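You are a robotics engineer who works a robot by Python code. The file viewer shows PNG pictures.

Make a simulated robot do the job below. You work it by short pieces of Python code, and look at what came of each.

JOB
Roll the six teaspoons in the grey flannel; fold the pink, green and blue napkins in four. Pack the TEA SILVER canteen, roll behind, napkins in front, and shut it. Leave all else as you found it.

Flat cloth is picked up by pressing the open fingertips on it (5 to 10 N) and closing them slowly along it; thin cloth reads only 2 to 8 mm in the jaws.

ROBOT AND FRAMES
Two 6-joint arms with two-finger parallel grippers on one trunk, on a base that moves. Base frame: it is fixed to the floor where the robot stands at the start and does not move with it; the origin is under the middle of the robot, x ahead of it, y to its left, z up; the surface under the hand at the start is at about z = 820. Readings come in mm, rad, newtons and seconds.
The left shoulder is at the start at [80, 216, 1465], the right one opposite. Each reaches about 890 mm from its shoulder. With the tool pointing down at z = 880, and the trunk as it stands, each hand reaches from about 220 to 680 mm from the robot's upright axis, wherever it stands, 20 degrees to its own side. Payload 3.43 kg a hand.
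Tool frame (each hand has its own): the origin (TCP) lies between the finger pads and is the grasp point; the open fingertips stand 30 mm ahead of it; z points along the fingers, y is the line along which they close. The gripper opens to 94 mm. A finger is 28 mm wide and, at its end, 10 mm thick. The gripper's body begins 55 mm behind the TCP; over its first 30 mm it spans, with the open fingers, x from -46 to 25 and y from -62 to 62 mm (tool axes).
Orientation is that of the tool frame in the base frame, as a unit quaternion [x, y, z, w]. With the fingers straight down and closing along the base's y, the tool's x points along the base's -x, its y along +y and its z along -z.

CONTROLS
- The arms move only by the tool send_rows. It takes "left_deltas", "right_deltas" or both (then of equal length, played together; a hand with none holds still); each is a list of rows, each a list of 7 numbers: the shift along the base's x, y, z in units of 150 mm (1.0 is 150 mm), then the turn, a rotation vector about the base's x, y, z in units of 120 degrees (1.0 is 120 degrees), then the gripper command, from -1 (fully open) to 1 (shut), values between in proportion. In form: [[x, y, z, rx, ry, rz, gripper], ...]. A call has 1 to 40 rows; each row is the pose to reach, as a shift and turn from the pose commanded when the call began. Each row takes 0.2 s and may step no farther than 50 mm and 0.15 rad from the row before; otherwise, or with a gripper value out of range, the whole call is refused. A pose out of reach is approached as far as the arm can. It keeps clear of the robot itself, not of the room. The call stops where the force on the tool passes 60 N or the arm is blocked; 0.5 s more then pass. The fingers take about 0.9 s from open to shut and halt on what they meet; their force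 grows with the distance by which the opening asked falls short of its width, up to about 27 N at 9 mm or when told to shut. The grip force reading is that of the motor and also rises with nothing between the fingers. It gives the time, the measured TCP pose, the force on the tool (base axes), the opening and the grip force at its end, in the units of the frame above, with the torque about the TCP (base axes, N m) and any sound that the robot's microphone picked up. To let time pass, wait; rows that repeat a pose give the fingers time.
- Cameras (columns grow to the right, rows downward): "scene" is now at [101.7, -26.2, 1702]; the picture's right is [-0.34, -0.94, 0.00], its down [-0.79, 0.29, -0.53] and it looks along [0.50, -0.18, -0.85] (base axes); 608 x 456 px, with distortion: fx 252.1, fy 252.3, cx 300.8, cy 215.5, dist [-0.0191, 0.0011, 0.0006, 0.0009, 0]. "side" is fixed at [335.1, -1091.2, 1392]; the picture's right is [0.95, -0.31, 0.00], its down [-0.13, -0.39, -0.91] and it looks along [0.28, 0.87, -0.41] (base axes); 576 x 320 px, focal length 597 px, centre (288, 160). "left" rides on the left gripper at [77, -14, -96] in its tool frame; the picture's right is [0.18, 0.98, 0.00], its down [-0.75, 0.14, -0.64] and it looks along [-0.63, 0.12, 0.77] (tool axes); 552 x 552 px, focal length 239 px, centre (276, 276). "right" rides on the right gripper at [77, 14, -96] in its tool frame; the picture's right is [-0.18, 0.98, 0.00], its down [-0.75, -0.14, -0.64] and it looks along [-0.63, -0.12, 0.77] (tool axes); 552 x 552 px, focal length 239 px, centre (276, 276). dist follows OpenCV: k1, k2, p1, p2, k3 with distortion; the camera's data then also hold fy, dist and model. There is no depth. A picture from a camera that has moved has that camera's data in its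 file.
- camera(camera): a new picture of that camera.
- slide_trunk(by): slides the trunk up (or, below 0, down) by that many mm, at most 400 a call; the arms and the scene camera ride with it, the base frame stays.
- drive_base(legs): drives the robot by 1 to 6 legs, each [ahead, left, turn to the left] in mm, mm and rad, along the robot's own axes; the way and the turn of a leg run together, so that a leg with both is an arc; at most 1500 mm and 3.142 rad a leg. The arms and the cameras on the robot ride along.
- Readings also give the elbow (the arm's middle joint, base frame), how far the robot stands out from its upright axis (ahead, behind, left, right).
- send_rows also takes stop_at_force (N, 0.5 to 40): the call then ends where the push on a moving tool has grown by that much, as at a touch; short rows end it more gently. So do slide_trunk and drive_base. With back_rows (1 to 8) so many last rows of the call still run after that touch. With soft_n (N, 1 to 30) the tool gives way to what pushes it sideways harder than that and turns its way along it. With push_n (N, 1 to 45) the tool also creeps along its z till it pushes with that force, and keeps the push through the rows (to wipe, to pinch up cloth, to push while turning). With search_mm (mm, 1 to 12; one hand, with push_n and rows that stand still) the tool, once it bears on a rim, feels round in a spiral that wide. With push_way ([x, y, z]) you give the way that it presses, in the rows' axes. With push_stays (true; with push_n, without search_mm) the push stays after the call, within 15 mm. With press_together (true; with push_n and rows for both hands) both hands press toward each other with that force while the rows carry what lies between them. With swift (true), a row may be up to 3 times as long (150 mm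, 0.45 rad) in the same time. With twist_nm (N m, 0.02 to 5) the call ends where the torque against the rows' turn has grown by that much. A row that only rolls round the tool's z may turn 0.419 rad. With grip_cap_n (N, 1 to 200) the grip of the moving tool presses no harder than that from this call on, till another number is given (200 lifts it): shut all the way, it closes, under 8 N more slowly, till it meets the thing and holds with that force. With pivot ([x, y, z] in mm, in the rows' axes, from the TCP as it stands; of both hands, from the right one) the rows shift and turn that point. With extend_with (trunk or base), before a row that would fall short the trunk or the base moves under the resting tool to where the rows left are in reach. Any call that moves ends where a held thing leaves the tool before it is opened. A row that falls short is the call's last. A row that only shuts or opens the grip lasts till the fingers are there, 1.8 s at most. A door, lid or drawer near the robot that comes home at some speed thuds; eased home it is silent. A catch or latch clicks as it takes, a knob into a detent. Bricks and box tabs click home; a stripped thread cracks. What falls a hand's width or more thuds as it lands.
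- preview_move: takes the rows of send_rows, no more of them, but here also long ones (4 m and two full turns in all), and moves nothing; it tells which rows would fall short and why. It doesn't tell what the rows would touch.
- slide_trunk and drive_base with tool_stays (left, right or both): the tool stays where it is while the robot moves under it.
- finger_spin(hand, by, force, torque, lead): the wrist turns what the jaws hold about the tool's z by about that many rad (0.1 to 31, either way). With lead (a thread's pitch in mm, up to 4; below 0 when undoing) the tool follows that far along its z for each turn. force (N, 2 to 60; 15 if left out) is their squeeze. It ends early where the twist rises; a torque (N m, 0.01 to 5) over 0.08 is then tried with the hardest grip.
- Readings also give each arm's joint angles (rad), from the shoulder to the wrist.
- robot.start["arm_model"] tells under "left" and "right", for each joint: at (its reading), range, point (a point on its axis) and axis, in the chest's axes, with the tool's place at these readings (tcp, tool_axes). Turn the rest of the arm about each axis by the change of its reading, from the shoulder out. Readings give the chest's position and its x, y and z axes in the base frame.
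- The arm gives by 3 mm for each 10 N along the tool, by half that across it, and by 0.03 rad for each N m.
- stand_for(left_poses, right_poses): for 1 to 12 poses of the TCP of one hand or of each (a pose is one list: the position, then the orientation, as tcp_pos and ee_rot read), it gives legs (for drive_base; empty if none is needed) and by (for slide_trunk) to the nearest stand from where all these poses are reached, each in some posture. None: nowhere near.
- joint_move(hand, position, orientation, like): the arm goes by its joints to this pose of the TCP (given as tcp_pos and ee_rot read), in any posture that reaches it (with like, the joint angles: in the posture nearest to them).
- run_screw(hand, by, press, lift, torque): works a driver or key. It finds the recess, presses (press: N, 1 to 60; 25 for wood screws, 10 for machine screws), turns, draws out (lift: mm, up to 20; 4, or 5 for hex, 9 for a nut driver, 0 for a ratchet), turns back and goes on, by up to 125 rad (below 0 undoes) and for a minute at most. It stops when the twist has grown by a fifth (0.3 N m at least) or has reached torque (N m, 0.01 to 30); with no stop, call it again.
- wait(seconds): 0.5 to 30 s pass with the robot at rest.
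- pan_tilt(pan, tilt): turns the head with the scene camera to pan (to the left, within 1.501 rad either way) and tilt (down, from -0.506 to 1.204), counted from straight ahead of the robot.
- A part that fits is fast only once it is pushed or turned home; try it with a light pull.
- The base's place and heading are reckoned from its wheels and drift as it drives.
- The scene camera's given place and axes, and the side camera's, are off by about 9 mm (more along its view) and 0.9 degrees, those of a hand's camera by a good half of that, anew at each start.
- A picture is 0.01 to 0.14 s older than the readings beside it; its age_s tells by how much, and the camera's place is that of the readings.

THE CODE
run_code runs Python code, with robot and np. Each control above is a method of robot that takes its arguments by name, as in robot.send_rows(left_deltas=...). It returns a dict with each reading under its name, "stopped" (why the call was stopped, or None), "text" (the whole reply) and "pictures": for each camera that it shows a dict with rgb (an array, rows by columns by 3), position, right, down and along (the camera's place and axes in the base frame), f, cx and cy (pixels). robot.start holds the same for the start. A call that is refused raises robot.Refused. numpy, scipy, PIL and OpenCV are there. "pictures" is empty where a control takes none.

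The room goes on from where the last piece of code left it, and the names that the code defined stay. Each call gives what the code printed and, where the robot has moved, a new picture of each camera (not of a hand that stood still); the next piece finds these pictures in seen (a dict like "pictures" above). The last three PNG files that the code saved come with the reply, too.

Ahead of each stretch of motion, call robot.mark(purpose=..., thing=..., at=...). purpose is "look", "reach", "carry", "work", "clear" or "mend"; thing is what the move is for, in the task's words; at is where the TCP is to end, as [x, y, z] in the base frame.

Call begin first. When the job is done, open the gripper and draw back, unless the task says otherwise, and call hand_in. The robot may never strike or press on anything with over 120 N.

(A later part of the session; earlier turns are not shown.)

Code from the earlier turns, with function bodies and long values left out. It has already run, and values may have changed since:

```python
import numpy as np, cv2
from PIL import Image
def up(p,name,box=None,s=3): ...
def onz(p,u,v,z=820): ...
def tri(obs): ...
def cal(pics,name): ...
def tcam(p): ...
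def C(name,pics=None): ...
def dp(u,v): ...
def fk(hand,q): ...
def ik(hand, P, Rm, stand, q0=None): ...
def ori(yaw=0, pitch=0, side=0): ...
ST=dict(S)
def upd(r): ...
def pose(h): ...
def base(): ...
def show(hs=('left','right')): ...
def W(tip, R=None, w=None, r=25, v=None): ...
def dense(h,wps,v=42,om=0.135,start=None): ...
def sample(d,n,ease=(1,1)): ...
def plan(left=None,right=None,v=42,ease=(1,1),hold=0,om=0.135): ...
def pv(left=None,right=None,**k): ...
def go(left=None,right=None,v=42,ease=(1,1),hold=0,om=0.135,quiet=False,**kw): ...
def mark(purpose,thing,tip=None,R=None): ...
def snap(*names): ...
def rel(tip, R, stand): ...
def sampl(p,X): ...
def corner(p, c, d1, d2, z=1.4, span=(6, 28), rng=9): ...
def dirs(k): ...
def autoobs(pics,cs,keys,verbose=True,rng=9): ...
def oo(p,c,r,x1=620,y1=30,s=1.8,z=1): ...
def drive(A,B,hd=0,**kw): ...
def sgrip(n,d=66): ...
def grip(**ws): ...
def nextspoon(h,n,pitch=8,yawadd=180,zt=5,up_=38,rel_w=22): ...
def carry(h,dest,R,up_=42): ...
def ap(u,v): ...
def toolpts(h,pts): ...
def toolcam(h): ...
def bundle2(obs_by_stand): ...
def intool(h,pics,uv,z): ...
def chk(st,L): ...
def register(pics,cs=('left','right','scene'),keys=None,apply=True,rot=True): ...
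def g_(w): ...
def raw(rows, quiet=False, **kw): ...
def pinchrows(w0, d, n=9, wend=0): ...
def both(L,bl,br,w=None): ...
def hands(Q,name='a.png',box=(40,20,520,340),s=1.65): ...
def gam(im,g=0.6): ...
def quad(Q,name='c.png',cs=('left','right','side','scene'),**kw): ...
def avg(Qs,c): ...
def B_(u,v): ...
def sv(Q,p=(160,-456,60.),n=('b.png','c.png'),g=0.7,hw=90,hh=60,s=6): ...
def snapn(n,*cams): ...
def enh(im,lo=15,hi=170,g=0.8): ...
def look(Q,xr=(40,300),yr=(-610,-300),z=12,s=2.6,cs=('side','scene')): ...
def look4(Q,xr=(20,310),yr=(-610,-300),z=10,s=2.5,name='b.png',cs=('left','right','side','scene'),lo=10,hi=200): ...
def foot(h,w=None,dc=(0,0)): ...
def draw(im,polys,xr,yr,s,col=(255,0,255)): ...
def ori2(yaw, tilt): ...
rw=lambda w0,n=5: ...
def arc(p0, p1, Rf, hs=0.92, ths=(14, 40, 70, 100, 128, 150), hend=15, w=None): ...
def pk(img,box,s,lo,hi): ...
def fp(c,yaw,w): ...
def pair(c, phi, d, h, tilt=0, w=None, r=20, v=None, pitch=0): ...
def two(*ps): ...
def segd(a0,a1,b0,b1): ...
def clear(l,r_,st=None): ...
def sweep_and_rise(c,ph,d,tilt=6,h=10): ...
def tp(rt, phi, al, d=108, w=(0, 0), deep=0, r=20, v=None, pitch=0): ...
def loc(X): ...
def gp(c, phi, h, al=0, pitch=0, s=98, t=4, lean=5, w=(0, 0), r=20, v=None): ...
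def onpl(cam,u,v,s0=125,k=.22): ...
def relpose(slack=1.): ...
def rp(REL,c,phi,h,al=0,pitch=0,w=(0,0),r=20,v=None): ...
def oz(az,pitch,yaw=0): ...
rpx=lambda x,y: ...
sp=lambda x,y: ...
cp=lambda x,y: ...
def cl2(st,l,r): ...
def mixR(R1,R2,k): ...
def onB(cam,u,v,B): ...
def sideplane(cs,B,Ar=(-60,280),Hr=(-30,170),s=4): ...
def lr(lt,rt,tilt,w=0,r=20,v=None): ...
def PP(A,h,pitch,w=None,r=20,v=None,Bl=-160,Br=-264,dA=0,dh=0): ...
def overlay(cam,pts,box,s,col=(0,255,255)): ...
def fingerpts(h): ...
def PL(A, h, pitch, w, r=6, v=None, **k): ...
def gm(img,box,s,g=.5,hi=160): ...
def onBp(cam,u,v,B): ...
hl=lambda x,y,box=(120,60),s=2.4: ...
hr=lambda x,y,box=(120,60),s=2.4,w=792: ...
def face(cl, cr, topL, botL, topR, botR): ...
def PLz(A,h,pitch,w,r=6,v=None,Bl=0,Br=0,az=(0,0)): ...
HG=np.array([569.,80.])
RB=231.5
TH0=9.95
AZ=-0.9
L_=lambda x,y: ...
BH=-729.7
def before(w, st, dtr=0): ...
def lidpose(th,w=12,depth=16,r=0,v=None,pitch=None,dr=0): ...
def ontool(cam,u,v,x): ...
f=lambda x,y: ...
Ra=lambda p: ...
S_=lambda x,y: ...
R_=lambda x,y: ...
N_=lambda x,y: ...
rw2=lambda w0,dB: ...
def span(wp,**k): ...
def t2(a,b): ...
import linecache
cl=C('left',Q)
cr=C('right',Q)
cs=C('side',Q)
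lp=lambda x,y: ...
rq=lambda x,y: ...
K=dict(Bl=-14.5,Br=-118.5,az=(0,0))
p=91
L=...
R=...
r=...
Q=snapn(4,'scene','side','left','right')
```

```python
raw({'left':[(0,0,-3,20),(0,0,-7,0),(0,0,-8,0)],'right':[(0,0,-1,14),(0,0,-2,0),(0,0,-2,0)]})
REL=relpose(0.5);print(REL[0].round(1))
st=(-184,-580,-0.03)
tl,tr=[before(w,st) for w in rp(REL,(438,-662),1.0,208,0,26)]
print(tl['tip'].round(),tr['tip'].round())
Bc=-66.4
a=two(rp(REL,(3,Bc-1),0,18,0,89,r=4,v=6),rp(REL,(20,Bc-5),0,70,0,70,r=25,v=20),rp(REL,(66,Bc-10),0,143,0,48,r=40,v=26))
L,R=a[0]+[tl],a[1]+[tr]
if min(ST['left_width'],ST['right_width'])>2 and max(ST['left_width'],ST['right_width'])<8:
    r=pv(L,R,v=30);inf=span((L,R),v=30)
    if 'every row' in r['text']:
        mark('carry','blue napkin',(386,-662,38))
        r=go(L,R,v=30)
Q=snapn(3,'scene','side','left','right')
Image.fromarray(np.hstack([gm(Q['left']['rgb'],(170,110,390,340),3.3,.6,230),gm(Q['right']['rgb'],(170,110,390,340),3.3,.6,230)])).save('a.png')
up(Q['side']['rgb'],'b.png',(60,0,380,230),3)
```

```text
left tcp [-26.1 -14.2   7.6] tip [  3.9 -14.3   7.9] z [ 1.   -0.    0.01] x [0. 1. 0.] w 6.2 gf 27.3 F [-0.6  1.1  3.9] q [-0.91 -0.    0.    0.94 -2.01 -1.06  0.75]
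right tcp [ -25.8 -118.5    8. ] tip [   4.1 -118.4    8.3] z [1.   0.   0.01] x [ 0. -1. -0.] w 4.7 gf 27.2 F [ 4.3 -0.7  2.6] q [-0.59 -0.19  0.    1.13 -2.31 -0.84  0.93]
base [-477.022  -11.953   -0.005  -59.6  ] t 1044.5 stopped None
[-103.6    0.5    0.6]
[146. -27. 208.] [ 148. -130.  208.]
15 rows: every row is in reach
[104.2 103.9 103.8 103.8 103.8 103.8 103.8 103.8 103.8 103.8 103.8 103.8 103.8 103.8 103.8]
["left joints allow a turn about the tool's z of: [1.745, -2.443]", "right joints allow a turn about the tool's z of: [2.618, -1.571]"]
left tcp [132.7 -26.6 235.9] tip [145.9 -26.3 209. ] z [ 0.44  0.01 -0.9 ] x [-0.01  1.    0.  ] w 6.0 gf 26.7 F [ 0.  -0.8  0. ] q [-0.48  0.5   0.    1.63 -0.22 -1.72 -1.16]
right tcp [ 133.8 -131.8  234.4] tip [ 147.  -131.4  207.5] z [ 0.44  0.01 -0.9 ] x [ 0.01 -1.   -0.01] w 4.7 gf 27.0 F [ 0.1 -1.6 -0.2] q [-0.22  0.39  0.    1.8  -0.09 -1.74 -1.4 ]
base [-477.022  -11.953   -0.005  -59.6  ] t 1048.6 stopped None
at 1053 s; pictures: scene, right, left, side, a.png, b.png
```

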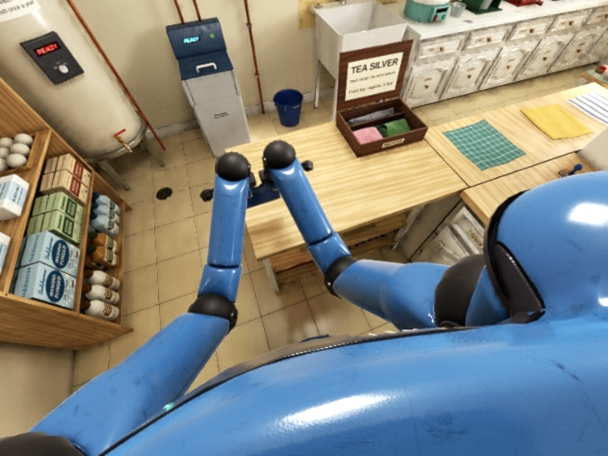

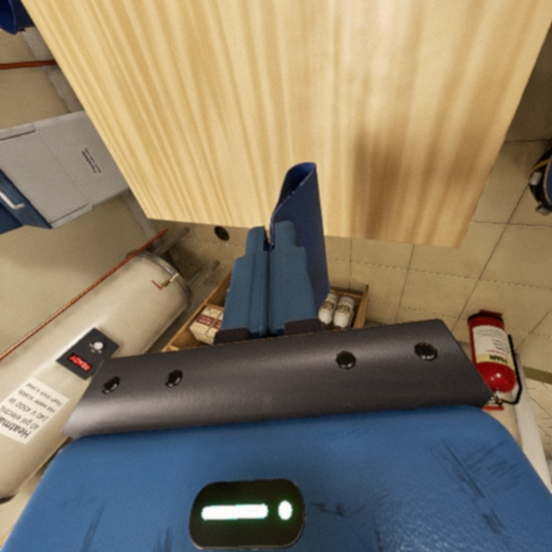

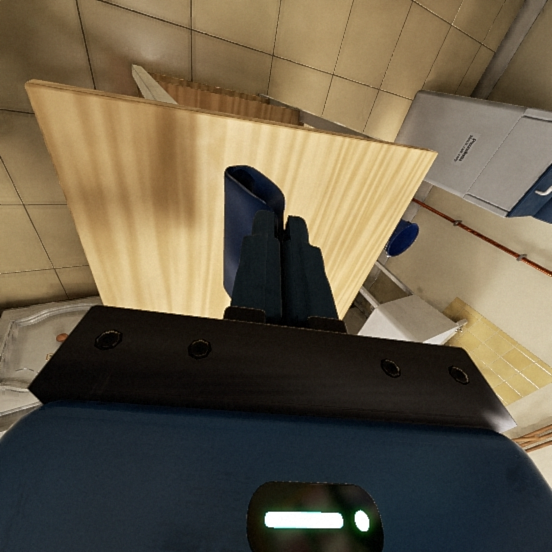

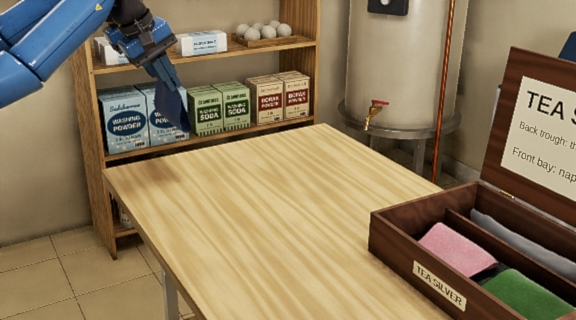

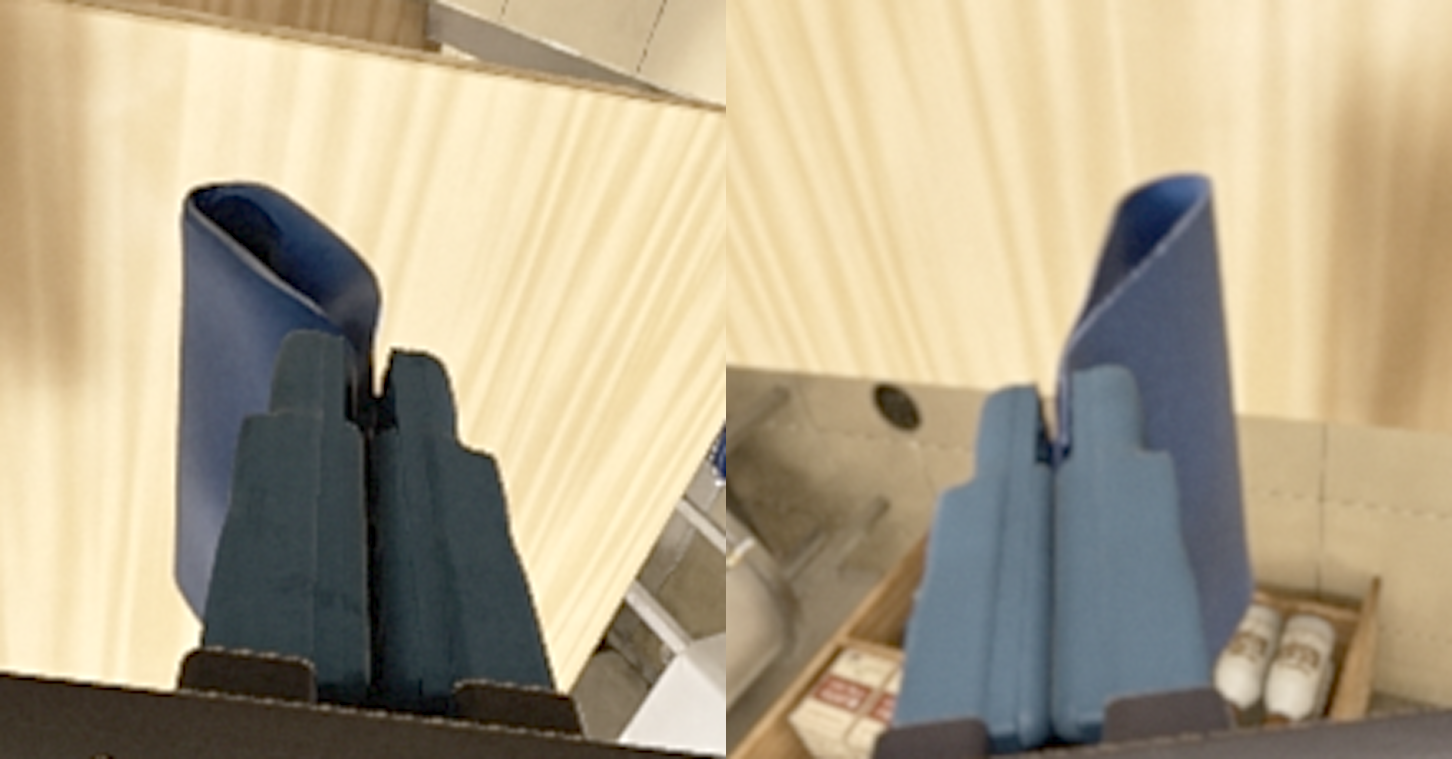

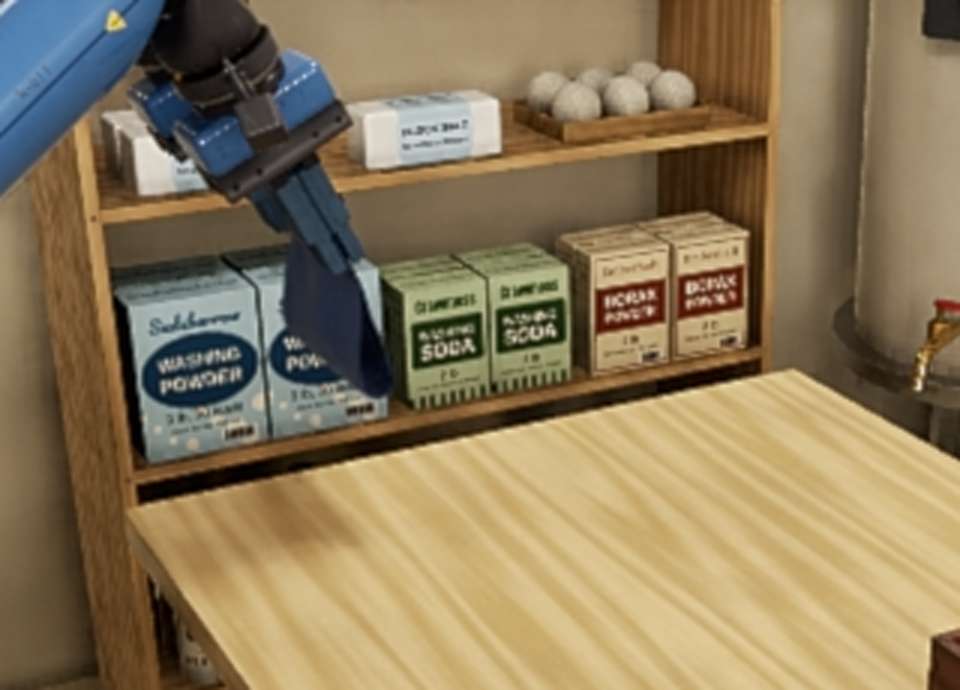

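```python
print(HG,RB,TH0,BH,AZ)
for st in[(-190,-555,np.radians(10),-60),(-194,-553,np.radians(14),-60),(-197,-552,np.radians(20),-60)]:
    print(st)
    for A,h,p in[(440,200,26),(450,120,26),(412,62,24),(385,38,23),(346,125,24)]:
        print('  ',A,h,cl2(st,*rp(REL,(A,-662),1,h,0,p)))
    ws=[W((565,-722,352),Ra(34)),W((620,-733,354),Ra(19)),W((630.5,-734,316),Ra(13))]+[lidpose(t) for t in(96,80,60,40,20,0)]
    for w in ws:
        e,q,el=ik('right',w['tip']-30*w['R'][:,2],w['R'],np.array(st));print('     lid',w['tip'].round(),round(e),q.round(2),el.round())
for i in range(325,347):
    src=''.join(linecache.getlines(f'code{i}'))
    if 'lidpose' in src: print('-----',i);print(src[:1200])
```

```text
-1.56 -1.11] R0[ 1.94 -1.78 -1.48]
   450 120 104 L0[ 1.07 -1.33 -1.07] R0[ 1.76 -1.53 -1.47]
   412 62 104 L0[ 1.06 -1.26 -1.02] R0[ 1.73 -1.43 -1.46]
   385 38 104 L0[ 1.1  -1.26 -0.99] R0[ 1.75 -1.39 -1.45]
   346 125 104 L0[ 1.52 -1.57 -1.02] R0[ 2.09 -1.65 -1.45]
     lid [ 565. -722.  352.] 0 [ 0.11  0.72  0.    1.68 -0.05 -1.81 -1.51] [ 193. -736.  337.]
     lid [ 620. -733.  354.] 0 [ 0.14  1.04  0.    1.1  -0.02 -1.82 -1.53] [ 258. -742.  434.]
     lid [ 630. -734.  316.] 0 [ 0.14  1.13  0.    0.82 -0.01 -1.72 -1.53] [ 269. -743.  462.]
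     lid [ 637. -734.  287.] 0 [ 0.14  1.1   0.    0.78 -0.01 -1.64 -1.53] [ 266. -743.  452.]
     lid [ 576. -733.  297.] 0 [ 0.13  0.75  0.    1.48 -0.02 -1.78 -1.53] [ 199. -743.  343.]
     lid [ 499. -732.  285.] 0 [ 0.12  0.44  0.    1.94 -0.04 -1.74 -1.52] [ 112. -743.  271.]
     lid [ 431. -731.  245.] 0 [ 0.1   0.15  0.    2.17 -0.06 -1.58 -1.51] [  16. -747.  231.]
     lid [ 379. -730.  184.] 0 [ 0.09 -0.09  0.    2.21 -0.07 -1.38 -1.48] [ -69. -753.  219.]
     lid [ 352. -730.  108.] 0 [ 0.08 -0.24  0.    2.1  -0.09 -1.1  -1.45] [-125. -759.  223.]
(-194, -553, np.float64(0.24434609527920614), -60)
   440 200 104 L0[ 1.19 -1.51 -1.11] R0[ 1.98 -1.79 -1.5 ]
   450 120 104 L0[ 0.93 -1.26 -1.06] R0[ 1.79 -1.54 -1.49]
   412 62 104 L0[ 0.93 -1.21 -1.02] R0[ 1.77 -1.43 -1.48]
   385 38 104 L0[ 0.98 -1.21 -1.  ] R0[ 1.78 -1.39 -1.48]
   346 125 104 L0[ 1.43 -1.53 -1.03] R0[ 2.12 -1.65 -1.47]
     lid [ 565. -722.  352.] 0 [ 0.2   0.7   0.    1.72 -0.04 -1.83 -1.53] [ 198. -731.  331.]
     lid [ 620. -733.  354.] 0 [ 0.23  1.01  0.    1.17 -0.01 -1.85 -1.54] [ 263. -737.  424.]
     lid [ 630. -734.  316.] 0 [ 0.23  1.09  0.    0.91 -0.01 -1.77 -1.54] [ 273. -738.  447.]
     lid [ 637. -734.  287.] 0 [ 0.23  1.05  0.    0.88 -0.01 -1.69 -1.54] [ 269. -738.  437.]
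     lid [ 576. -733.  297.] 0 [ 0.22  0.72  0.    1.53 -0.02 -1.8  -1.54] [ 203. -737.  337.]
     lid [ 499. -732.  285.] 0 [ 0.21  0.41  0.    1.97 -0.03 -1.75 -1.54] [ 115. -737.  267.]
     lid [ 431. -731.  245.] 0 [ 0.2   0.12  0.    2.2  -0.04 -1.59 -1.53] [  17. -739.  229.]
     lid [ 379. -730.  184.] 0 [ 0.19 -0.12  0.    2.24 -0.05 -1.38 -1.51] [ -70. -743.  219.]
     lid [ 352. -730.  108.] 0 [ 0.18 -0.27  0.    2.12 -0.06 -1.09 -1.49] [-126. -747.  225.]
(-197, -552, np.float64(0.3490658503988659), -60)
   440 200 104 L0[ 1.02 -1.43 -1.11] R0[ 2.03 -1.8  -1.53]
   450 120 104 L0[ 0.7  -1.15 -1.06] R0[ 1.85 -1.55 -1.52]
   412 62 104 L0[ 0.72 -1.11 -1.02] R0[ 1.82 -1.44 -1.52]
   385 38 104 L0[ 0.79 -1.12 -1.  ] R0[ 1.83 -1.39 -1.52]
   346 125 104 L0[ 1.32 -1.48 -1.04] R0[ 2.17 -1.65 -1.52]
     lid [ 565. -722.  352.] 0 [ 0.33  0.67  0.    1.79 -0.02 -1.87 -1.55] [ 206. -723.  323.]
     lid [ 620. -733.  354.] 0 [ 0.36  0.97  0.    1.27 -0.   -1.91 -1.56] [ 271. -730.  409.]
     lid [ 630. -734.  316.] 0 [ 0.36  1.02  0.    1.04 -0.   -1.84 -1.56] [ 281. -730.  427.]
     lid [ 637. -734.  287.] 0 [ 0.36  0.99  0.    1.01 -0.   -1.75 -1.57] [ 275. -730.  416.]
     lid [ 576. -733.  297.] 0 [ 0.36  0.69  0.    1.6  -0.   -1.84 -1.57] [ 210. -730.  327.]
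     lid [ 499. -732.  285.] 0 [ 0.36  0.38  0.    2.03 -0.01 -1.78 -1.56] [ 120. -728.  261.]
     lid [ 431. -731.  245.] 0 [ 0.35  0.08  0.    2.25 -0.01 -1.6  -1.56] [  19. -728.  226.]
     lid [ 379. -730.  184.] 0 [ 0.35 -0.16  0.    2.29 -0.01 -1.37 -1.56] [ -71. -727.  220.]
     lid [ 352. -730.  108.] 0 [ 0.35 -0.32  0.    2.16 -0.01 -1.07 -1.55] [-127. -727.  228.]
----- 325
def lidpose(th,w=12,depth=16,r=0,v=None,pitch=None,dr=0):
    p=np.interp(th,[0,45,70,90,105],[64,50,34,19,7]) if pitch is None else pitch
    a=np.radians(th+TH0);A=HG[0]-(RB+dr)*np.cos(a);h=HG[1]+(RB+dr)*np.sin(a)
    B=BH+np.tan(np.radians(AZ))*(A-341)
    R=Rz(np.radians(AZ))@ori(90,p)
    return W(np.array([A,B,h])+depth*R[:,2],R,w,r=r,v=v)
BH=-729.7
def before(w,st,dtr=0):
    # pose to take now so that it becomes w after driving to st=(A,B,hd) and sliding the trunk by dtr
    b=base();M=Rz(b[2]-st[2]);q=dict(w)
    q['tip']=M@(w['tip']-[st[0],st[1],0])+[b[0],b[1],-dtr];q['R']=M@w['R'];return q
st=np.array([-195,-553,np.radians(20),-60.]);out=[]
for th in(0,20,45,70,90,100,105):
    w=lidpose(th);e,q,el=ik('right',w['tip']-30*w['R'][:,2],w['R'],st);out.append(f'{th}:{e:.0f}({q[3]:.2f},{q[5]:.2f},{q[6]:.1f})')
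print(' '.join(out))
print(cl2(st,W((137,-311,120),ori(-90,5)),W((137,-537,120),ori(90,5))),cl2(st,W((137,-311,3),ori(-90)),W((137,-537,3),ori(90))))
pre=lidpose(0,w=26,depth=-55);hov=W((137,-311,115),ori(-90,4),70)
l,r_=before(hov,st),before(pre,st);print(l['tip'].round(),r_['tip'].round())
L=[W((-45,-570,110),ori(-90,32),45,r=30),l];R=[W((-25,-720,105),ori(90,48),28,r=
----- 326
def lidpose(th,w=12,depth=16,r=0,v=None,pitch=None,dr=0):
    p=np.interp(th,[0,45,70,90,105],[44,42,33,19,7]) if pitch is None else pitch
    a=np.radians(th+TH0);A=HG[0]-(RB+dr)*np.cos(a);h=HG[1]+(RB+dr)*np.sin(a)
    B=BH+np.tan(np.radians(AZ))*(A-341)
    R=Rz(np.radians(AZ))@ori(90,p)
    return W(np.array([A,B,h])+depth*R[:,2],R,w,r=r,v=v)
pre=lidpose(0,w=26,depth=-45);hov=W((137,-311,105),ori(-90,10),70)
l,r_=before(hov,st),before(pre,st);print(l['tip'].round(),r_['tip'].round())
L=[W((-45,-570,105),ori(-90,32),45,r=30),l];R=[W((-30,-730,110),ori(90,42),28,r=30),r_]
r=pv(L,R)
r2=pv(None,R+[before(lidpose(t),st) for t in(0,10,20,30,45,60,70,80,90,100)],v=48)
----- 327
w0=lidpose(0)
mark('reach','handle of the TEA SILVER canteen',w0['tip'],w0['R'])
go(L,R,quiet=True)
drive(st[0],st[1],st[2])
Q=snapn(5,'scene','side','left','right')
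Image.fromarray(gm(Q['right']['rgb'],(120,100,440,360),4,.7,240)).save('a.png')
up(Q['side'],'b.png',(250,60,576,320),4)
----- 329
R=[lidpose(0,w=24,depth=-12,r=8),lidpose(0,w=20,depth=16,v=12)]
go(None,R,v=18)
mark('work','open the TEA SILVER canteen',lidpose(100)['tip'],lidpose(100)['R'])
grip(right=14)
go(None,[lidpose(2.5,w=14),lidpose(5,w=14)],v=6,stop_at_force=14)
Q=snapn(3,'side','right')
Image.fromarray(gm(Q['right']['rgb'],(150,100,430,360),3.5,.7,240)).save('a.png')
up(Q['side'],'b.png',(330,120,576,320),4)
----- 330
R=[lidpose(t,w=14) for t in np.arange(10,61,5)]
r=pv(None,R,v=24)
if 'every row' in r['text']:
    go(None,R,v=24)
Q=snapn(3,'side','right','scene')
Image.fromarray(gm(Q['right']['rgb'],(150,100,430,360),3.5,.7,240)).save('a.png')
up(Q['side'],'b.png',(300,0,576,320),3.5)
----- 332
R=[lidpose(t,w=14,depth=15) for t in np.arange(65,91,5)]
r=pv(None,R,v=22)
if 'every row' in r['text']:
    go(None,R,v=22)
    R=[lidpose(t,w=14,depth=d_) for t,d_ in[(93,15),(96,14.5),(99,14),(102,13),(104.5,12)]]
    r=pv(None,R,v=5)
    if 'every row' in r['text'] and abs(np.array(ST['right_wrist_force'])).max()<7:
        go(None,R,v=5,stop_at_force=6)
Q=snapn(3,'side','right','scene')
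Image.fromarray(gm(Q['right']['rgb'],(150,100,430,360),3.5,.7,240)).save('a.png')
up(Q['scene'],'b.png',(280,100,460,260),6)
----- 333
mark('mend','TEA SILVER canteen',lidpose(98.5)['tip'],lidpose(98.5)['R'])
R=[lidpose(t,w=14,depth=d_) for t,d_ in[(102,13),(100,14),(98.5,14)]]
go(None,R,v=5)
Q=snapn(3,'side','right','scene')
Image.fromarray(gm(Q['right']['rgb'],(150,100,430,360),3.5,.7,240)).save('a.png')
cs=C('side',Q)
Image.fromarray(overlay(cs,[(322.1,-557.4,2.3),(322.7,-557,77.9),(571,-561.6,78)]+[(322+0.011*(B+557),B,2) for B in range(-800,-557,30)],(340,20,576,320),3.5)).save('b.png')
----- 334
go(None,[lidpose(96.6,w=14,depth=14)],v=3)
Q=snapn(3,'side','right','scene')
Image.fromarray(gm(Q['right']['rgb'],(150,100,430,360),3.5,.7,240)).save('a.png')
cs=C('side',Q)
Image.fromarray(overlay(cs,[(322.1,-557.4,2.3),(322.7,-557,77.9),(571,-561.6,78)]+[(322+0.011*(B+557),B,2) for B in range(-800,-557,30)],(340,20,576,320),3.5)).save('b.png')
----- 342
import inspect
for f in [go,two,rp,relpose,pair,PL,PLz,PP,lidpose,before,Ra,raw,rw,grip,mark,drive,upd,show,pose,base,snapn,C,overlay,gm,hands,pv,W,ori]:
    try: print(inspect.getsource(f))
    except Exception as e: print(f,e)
at 1053 s; pictures: none, as the robot has not moved
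```

```python
st=(-193,-553,np.radians(14))
r=drive(*st)
pl,_=pose('left');pr,_=pose('right');print(((pl+pr)/2).round())
wp=two(rp(REL,(436,-570),-6,204,0,26,r=40),rp(REL,(442,-662),1.0,186,0,26,v=26))
r=pv(*wp,v=30);inf=span(wp,v=30)
if 'every row' in r['text'] and not ST.get('stopped'):
    r=go(*wp,v=30)
Q=snapn(3,'scene','side','left','right')
hands(Q,'a.png',box=(0,0,552,400),s=1.4)
up(gam(Q['side']['rgb'],.8),'b.png',(340,110,576,320),4)
```

```text
[]
left tcp [ 400.3 -415.9  235.9] tip [ 413.1 -412.4  209. ] z [ 0.43  0.12 -0.9 ] x [-0.26  0.96  0.  ] w 6.0 gf 26.8 F [-0.3 -1.2  0.6] q [-0.48  0.5   0.    1.63 -0.22 -1.71 -1.16]
right tcp [ 428.2 -516.4  234.8] tip [ 441.  -512.7  207.9] z [ 0.43  0.12 -0.9 ] x [ 0.26 -0.96 -0.01] w 3.1 gf 27.1 F [ 2.  -0.8  0.5] q [-0.22  0.39  0.    1.8  -0.09 -1.73 -1.4 ]
base [-188.397 -559.977    0.247  -59.6  ] t 1058.4 stopped None
[ 414. -466.  235.]
9 rows: every row is in reach
[104.  103.5 103.2 103.  103.2 103.3 103.5 103.7 103.8]
["left joints allow a turn about the tool's z of: [1.745, -2.443]", "right joints allow a turn about the tool's z of: [2.618, -1.396]"]
left tcp [ 430.2 -611.8  212.5] tip [ 443.3 -612.1  185.5] z [ 0.44 -0.01 -0.9 ] x [0.02 1.   0.  ] w 6.0 gf 26.8 F [-0.6 -0.5  1. ] q [-0.75  0.72  0.    1.16 -0.21 -1.48 -1.11]
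right tcp [ 429.6 -715.4  211.7] tip [ 442.6 -715.4  184.7] z [ 0.43  0.   -0.9 ] x [-0.01 -1.   -0.01] w 3.1 gf 27.2 F [1.1 0.3 1.2] q [ 0.17  0.24  0.    1.95 -0.04 -1.74 -1.49]
base [-188.244 -560.214    0.247  -59.6  ] t 1060.6 stopped None
at 1064 s; pictures: scene, right, left, side, a.png, b.png
```

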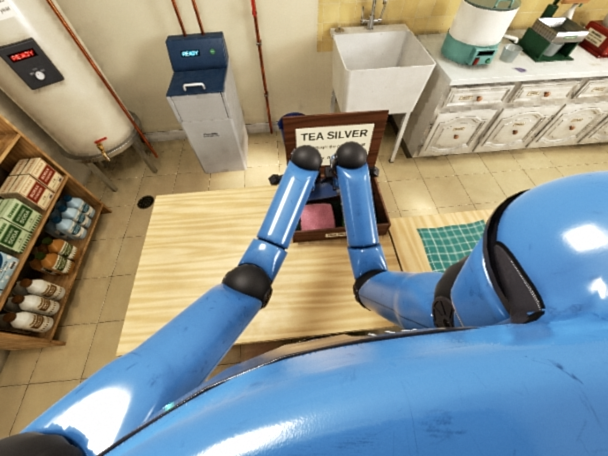

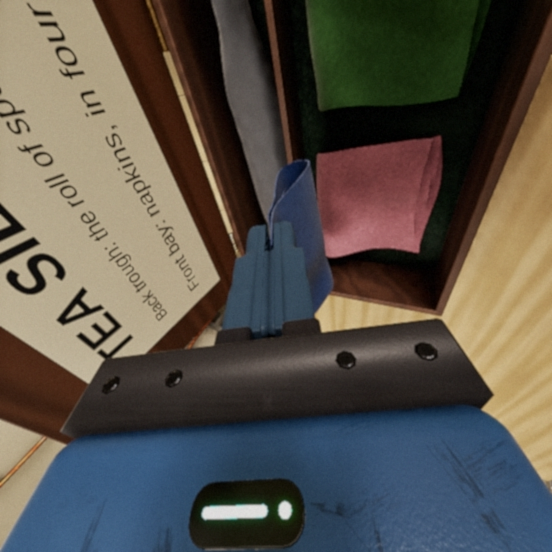

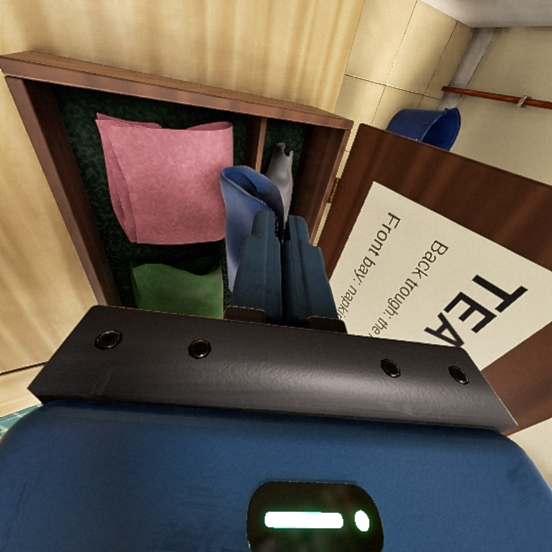

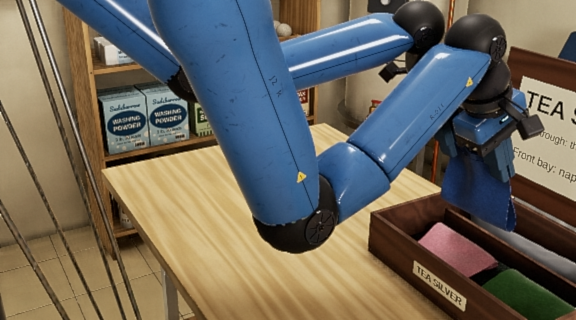

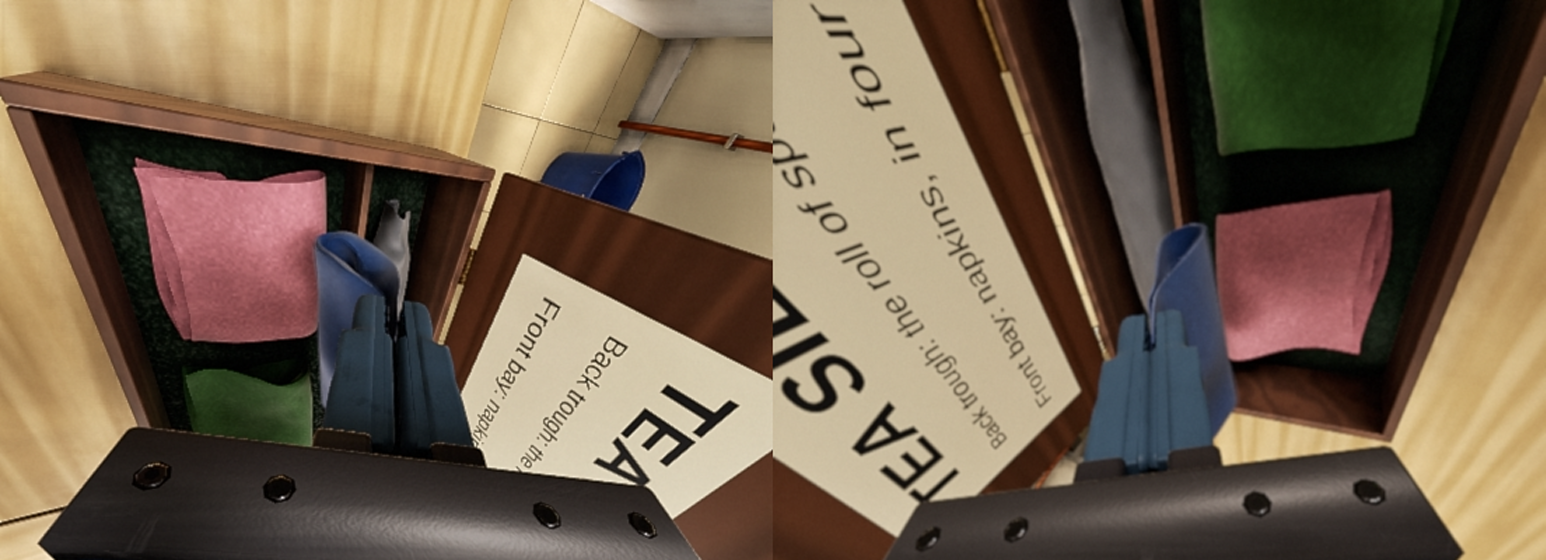

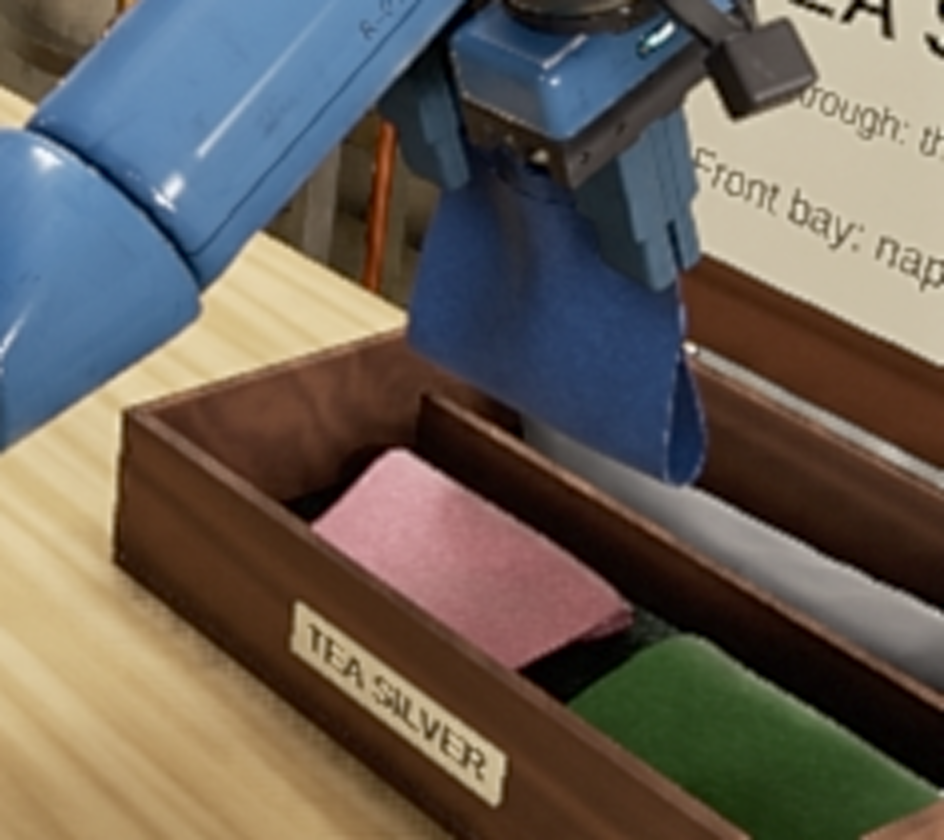

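```python
cl=C('left',Q);cr=C('right',Q);cs=C('side',Q)
print('inner FL top',tri([(cl,22,78),(cr,436,310)]))
print('L front inner top',[onz(cl,*u,77).round(1) for u in[(22,78),(66,193),(109,304)]])
print('R front inner top',[onz(cr,*u,77).round(1) for u in[(436,310),(490,170),(548,30)]])
print('R divider near top',[onz(cr,*u,45).round(1) for u in[(293,160),(271,5)]])
print('pink near-right',tri([(cl,131,243),(cr,442,136)]),'pink near-left',tri([(cl,96,113),(cr,419,253)]))
print('pink far-left',tri([(cl,232,124),(cs,340+403/4,110+449/4)]),'far-right',tri([(cr,317,154),(cs,340+633/4,110+610/4)]))
print('blue bottom L',tri([(cl,222,169),(cs,340+409/4,110+344/4)]),'bottom R',tri([(cr,307,160),(cs,340+676/4,110+486/4)]))
print('green near-left',tri([(cl,133,267),(cr,458,97)]))
```

```text
inner FL top (array([ 328.869, -565.398,   76.488]), [array([-0.8, -0.1]), array([-0.3, -0.1])])
L front inner top [array([ 329.3, -565.3,   77. ]), array([ 328.2, -630.8,   77. ]), array([ 326.6, -749.9,   77. ])]
R front inner top [array([ 328.6, -565.9,   77. ]), array([ 325.9, -715.1,   77. ]), array([ 323.1, -783.7,   77. ])]
R divider near top [array([ 486.5, -722.2,   45. ]), array([ 486.2, -833.5,   45. ])]
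pink near-right (array([ 354.155, -722.11 ,    9.312]), [array([-0.2,  0. ]), array([-0.2,  0. ])]) pink near-left (array([ 352.341, -590.856,    8.931]), [array([-1.8, -0.2]), array([-1.1, -0.2])])
pink far-left (array([ 464.458, -583.47 ,   30.683]), [array([-1. , -0.9]), array([ 0.6, -0.2])]) far-right (array([ 466.821, -717.426,   20.98 ]), [array([1.3, 1.8]), array([1.5, 0.4])])
blue bottom L (array([ 436.158, -603.411,  100.4  ]), [array([0.3, 0.2]), array([-0.1,  0. ])]) bottom R (array([ 451.145, -735.652,   94.925]), [array([0.4, 0.6]), array([0.4, 0.1])])
green near-left (array([ 350.05 , -751.603,   18.087]), [array([-0.4,  0.1]), array([-0.8,  0.1])])
at 1064 s; pictures: none, as the robot has not moved
```

```python
Bc=-653;ph=0.5
mark('carry','blue napkin',(386,Bc,37),ori(-90,24))
wp=two(rp(REL,(447,Bc),ph,150,0,26,r=15,v=20),rp(REL,(449,Bc),ph,114,0,26,r=12,v=18),rp(REL,(436,Bc),ph,90,0,26,r=14,v=15),rp(REL,(410,Bc),ph,61,0,26,r=14,v=15),rp(REL,(385,Bc),ph,37,0,25,v=12))
r=pv(*wp)
if 'every row' in r['text']:
    r=go(*wp)
Q=snapn(4,'scene','side','left','right')
Image.fromarray(np.hstack([gm(Q['left']['rgb'],(130,90,450,340),2.4,.55,160),gm(Q['right']['rgb'],(110,90,430,340),2.4,.55,160)])).save('a.png')
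Image.fromarray(gm(Q['side']['rgb'],(396,190,576,320),6,.7,220)).save('b.png')
```

```text
13 rows: every row is in reach
["left joints allow a turn about the tool's z of: [1.92, -2.443]", "right joints allow a turn about the tool's z of: [2.443, -1.571]"]
left tcp [ 372.7 -601.1   64.4] tip [ 385.4 -601.1   37.2] z [ 0.42  0.   -0.91] x [0. 1. 0.] w 6.0 gf 27.7 F [ 0.1 -0.   2.4] q [-0.78  0.51  0.    1.05 -0.24 -1.2  -0.99]
right tcp [ 371.8 -704.2   64.2] tip [ 384.4 -704.2   37. ] z [ 0.42  0.   -0.91] x [-0.01 -1.   -0.01] w 3.1 gf 27.2 F [ 1.  -1.2  2. ] q [ 0.12 -0.02  0.    1.79 -0.05 -1.34 -1.44]
base [-188.244 -560.214    0.247  -59.6  ] t 1068.7 stopped None
at 1074 s; pictures: scene, right, left, side, a.png, b.png
```

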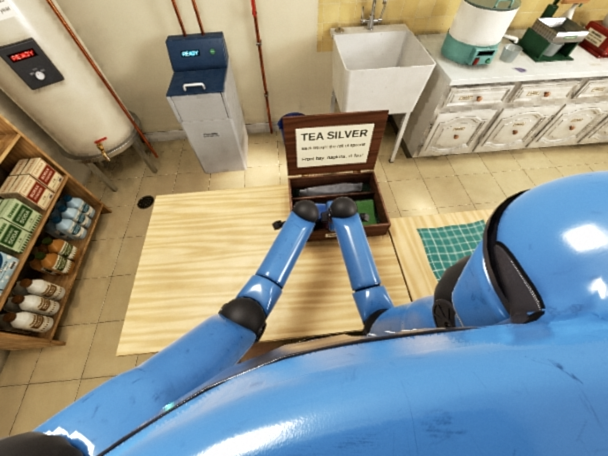

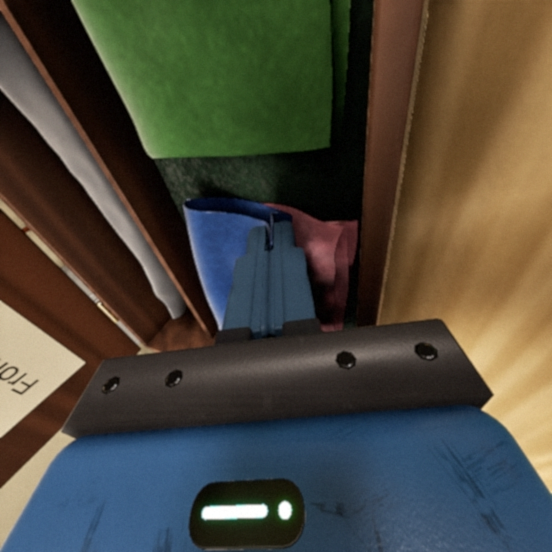

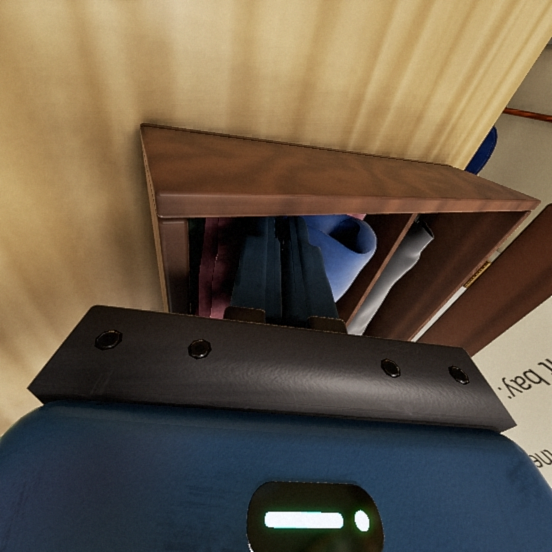

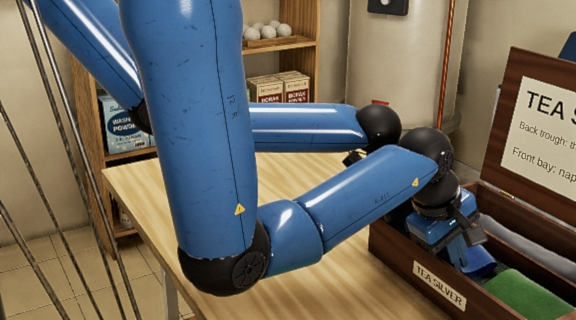

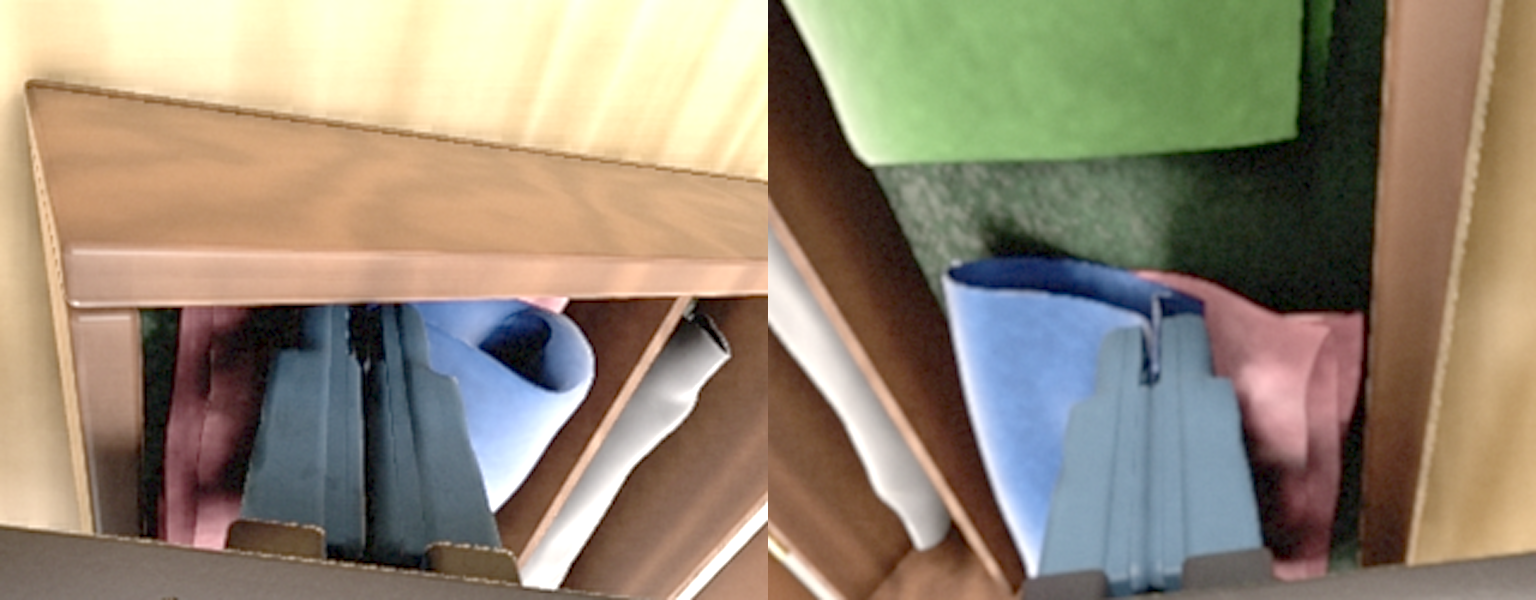

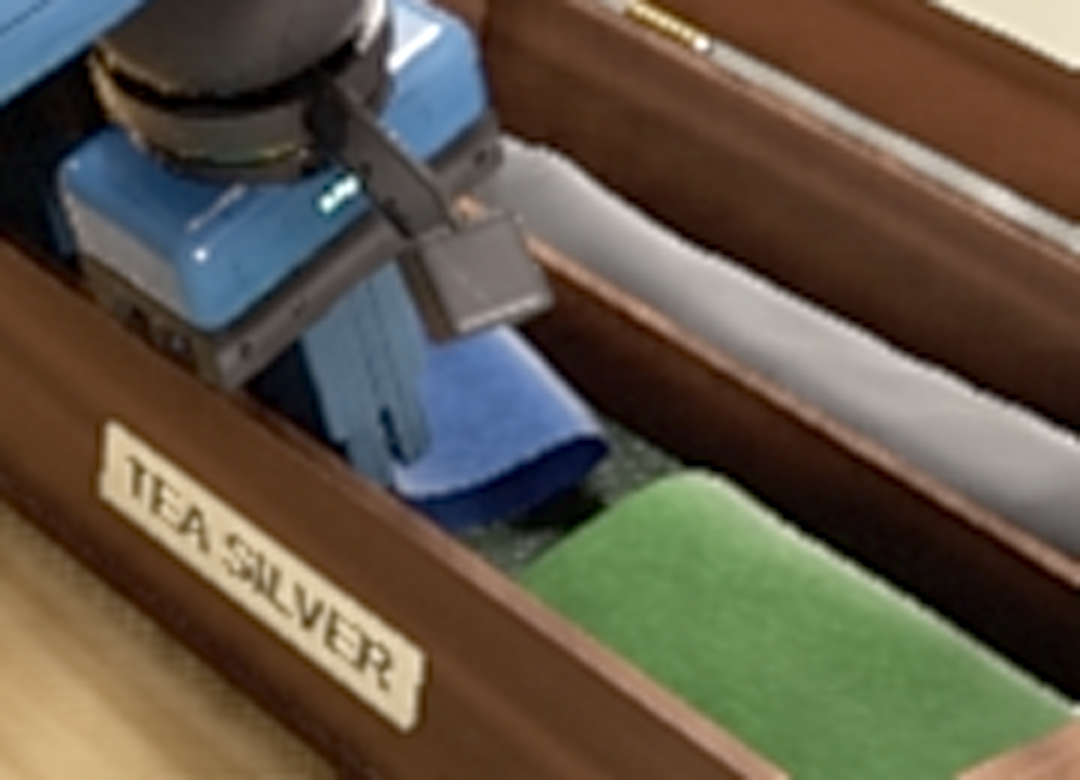

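```python
cl=C('left',Q);cr=C('right',Q)
print([onBp(cl,130+x/2.4,90+y/2.4,-591) for x,y in[(595,360),(555,392),(530,305)]])
print([onBp(cr,110+(x-768)/2.4,90+y/2.4,-722) for x,y in[(945,272),(1030,290),(1060,258),(1200,303)]])
mark('clear','blue napkin',(346,Bc,125),ori(-90,25))
go(*two(rp(REL,(384,Bc),ph,38,0,25,w=(22,22),r=0,v=3)),hold=2,quiet=True)
go(*two(rp(REL,(370,Bc),ph,64,0,25,w=(24,24),r=10,v=10),rp(REL,(344,Bc),ph,125,0,25,w=(30,30),v=25)))
Q=snapn(4,'scene','side','left','right')
Image.fromarray(np.hstack([gm(Q['left']['rgb'],(130,90,450,340),2.4,.6,180),gm(Q['right']['rgb'],(110,60,430,310),2.4,.6,180)])).save('a.png')
Image.fromarray(gm(Q['side']['rgb'],(396,190,576,320),6,.7,220)).save('b.png')
```

```text
[array([ 437.6, -591. ,   65.6]), array([ 416. , -591. ,   75.2]), array([ 439.2, -591. ,   38. ])]
[array([ 467.5, -722. ,   18.9]), array([ 425.6, -722. ,   29.6]), array([ 428.2, -722. ,    9.4]), array([ 372.4, -722. ,   34.1])]
['left_mean force: [0.15, 0.08, 1.52]', 'right_mean force: [1.36, -1.2, 1.03]', "left joints allow a turn about the tool's z of: [1.92, -2.618]", "right joints allow a turn about the tool's z of: [2.618, -1.571]"]
["left joints allow a turn about the tool's z of: [1.92, -2.443]", "right joints allow a turn about the tool's z of: [2.443, -1.571]"]
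left tcp [ 331.2 -601.4  152. ] tip [ 344.  -601.4  124.8] z [ 0.43  0.   -0.91] x [0.01 1.   0.01] w 29.1 gf 0.1 F [ 0.6 -0.1  0.9] q [-0.83  0.42  0.    1.49 -0.24 -1.53 -1.04]
right tcp [ 331.1 -705.2  152.5] tip [ 343.9 -705.   125.4] z [ 0.43  0.01 -0.9 ] x [-0.   -1.   -0.01] w 30.9 gf 0.2 F [1.5 0.8 0.4] q [ 0.11 -0.07  0.    2.13 -0.05 -1.62 -1.44]
base [-188.244 -560.214    0.247  -59.6  ] t 1077.6 stopped None
at 1078 s; pictures: scene, right, left, side, a.png, b.png
```

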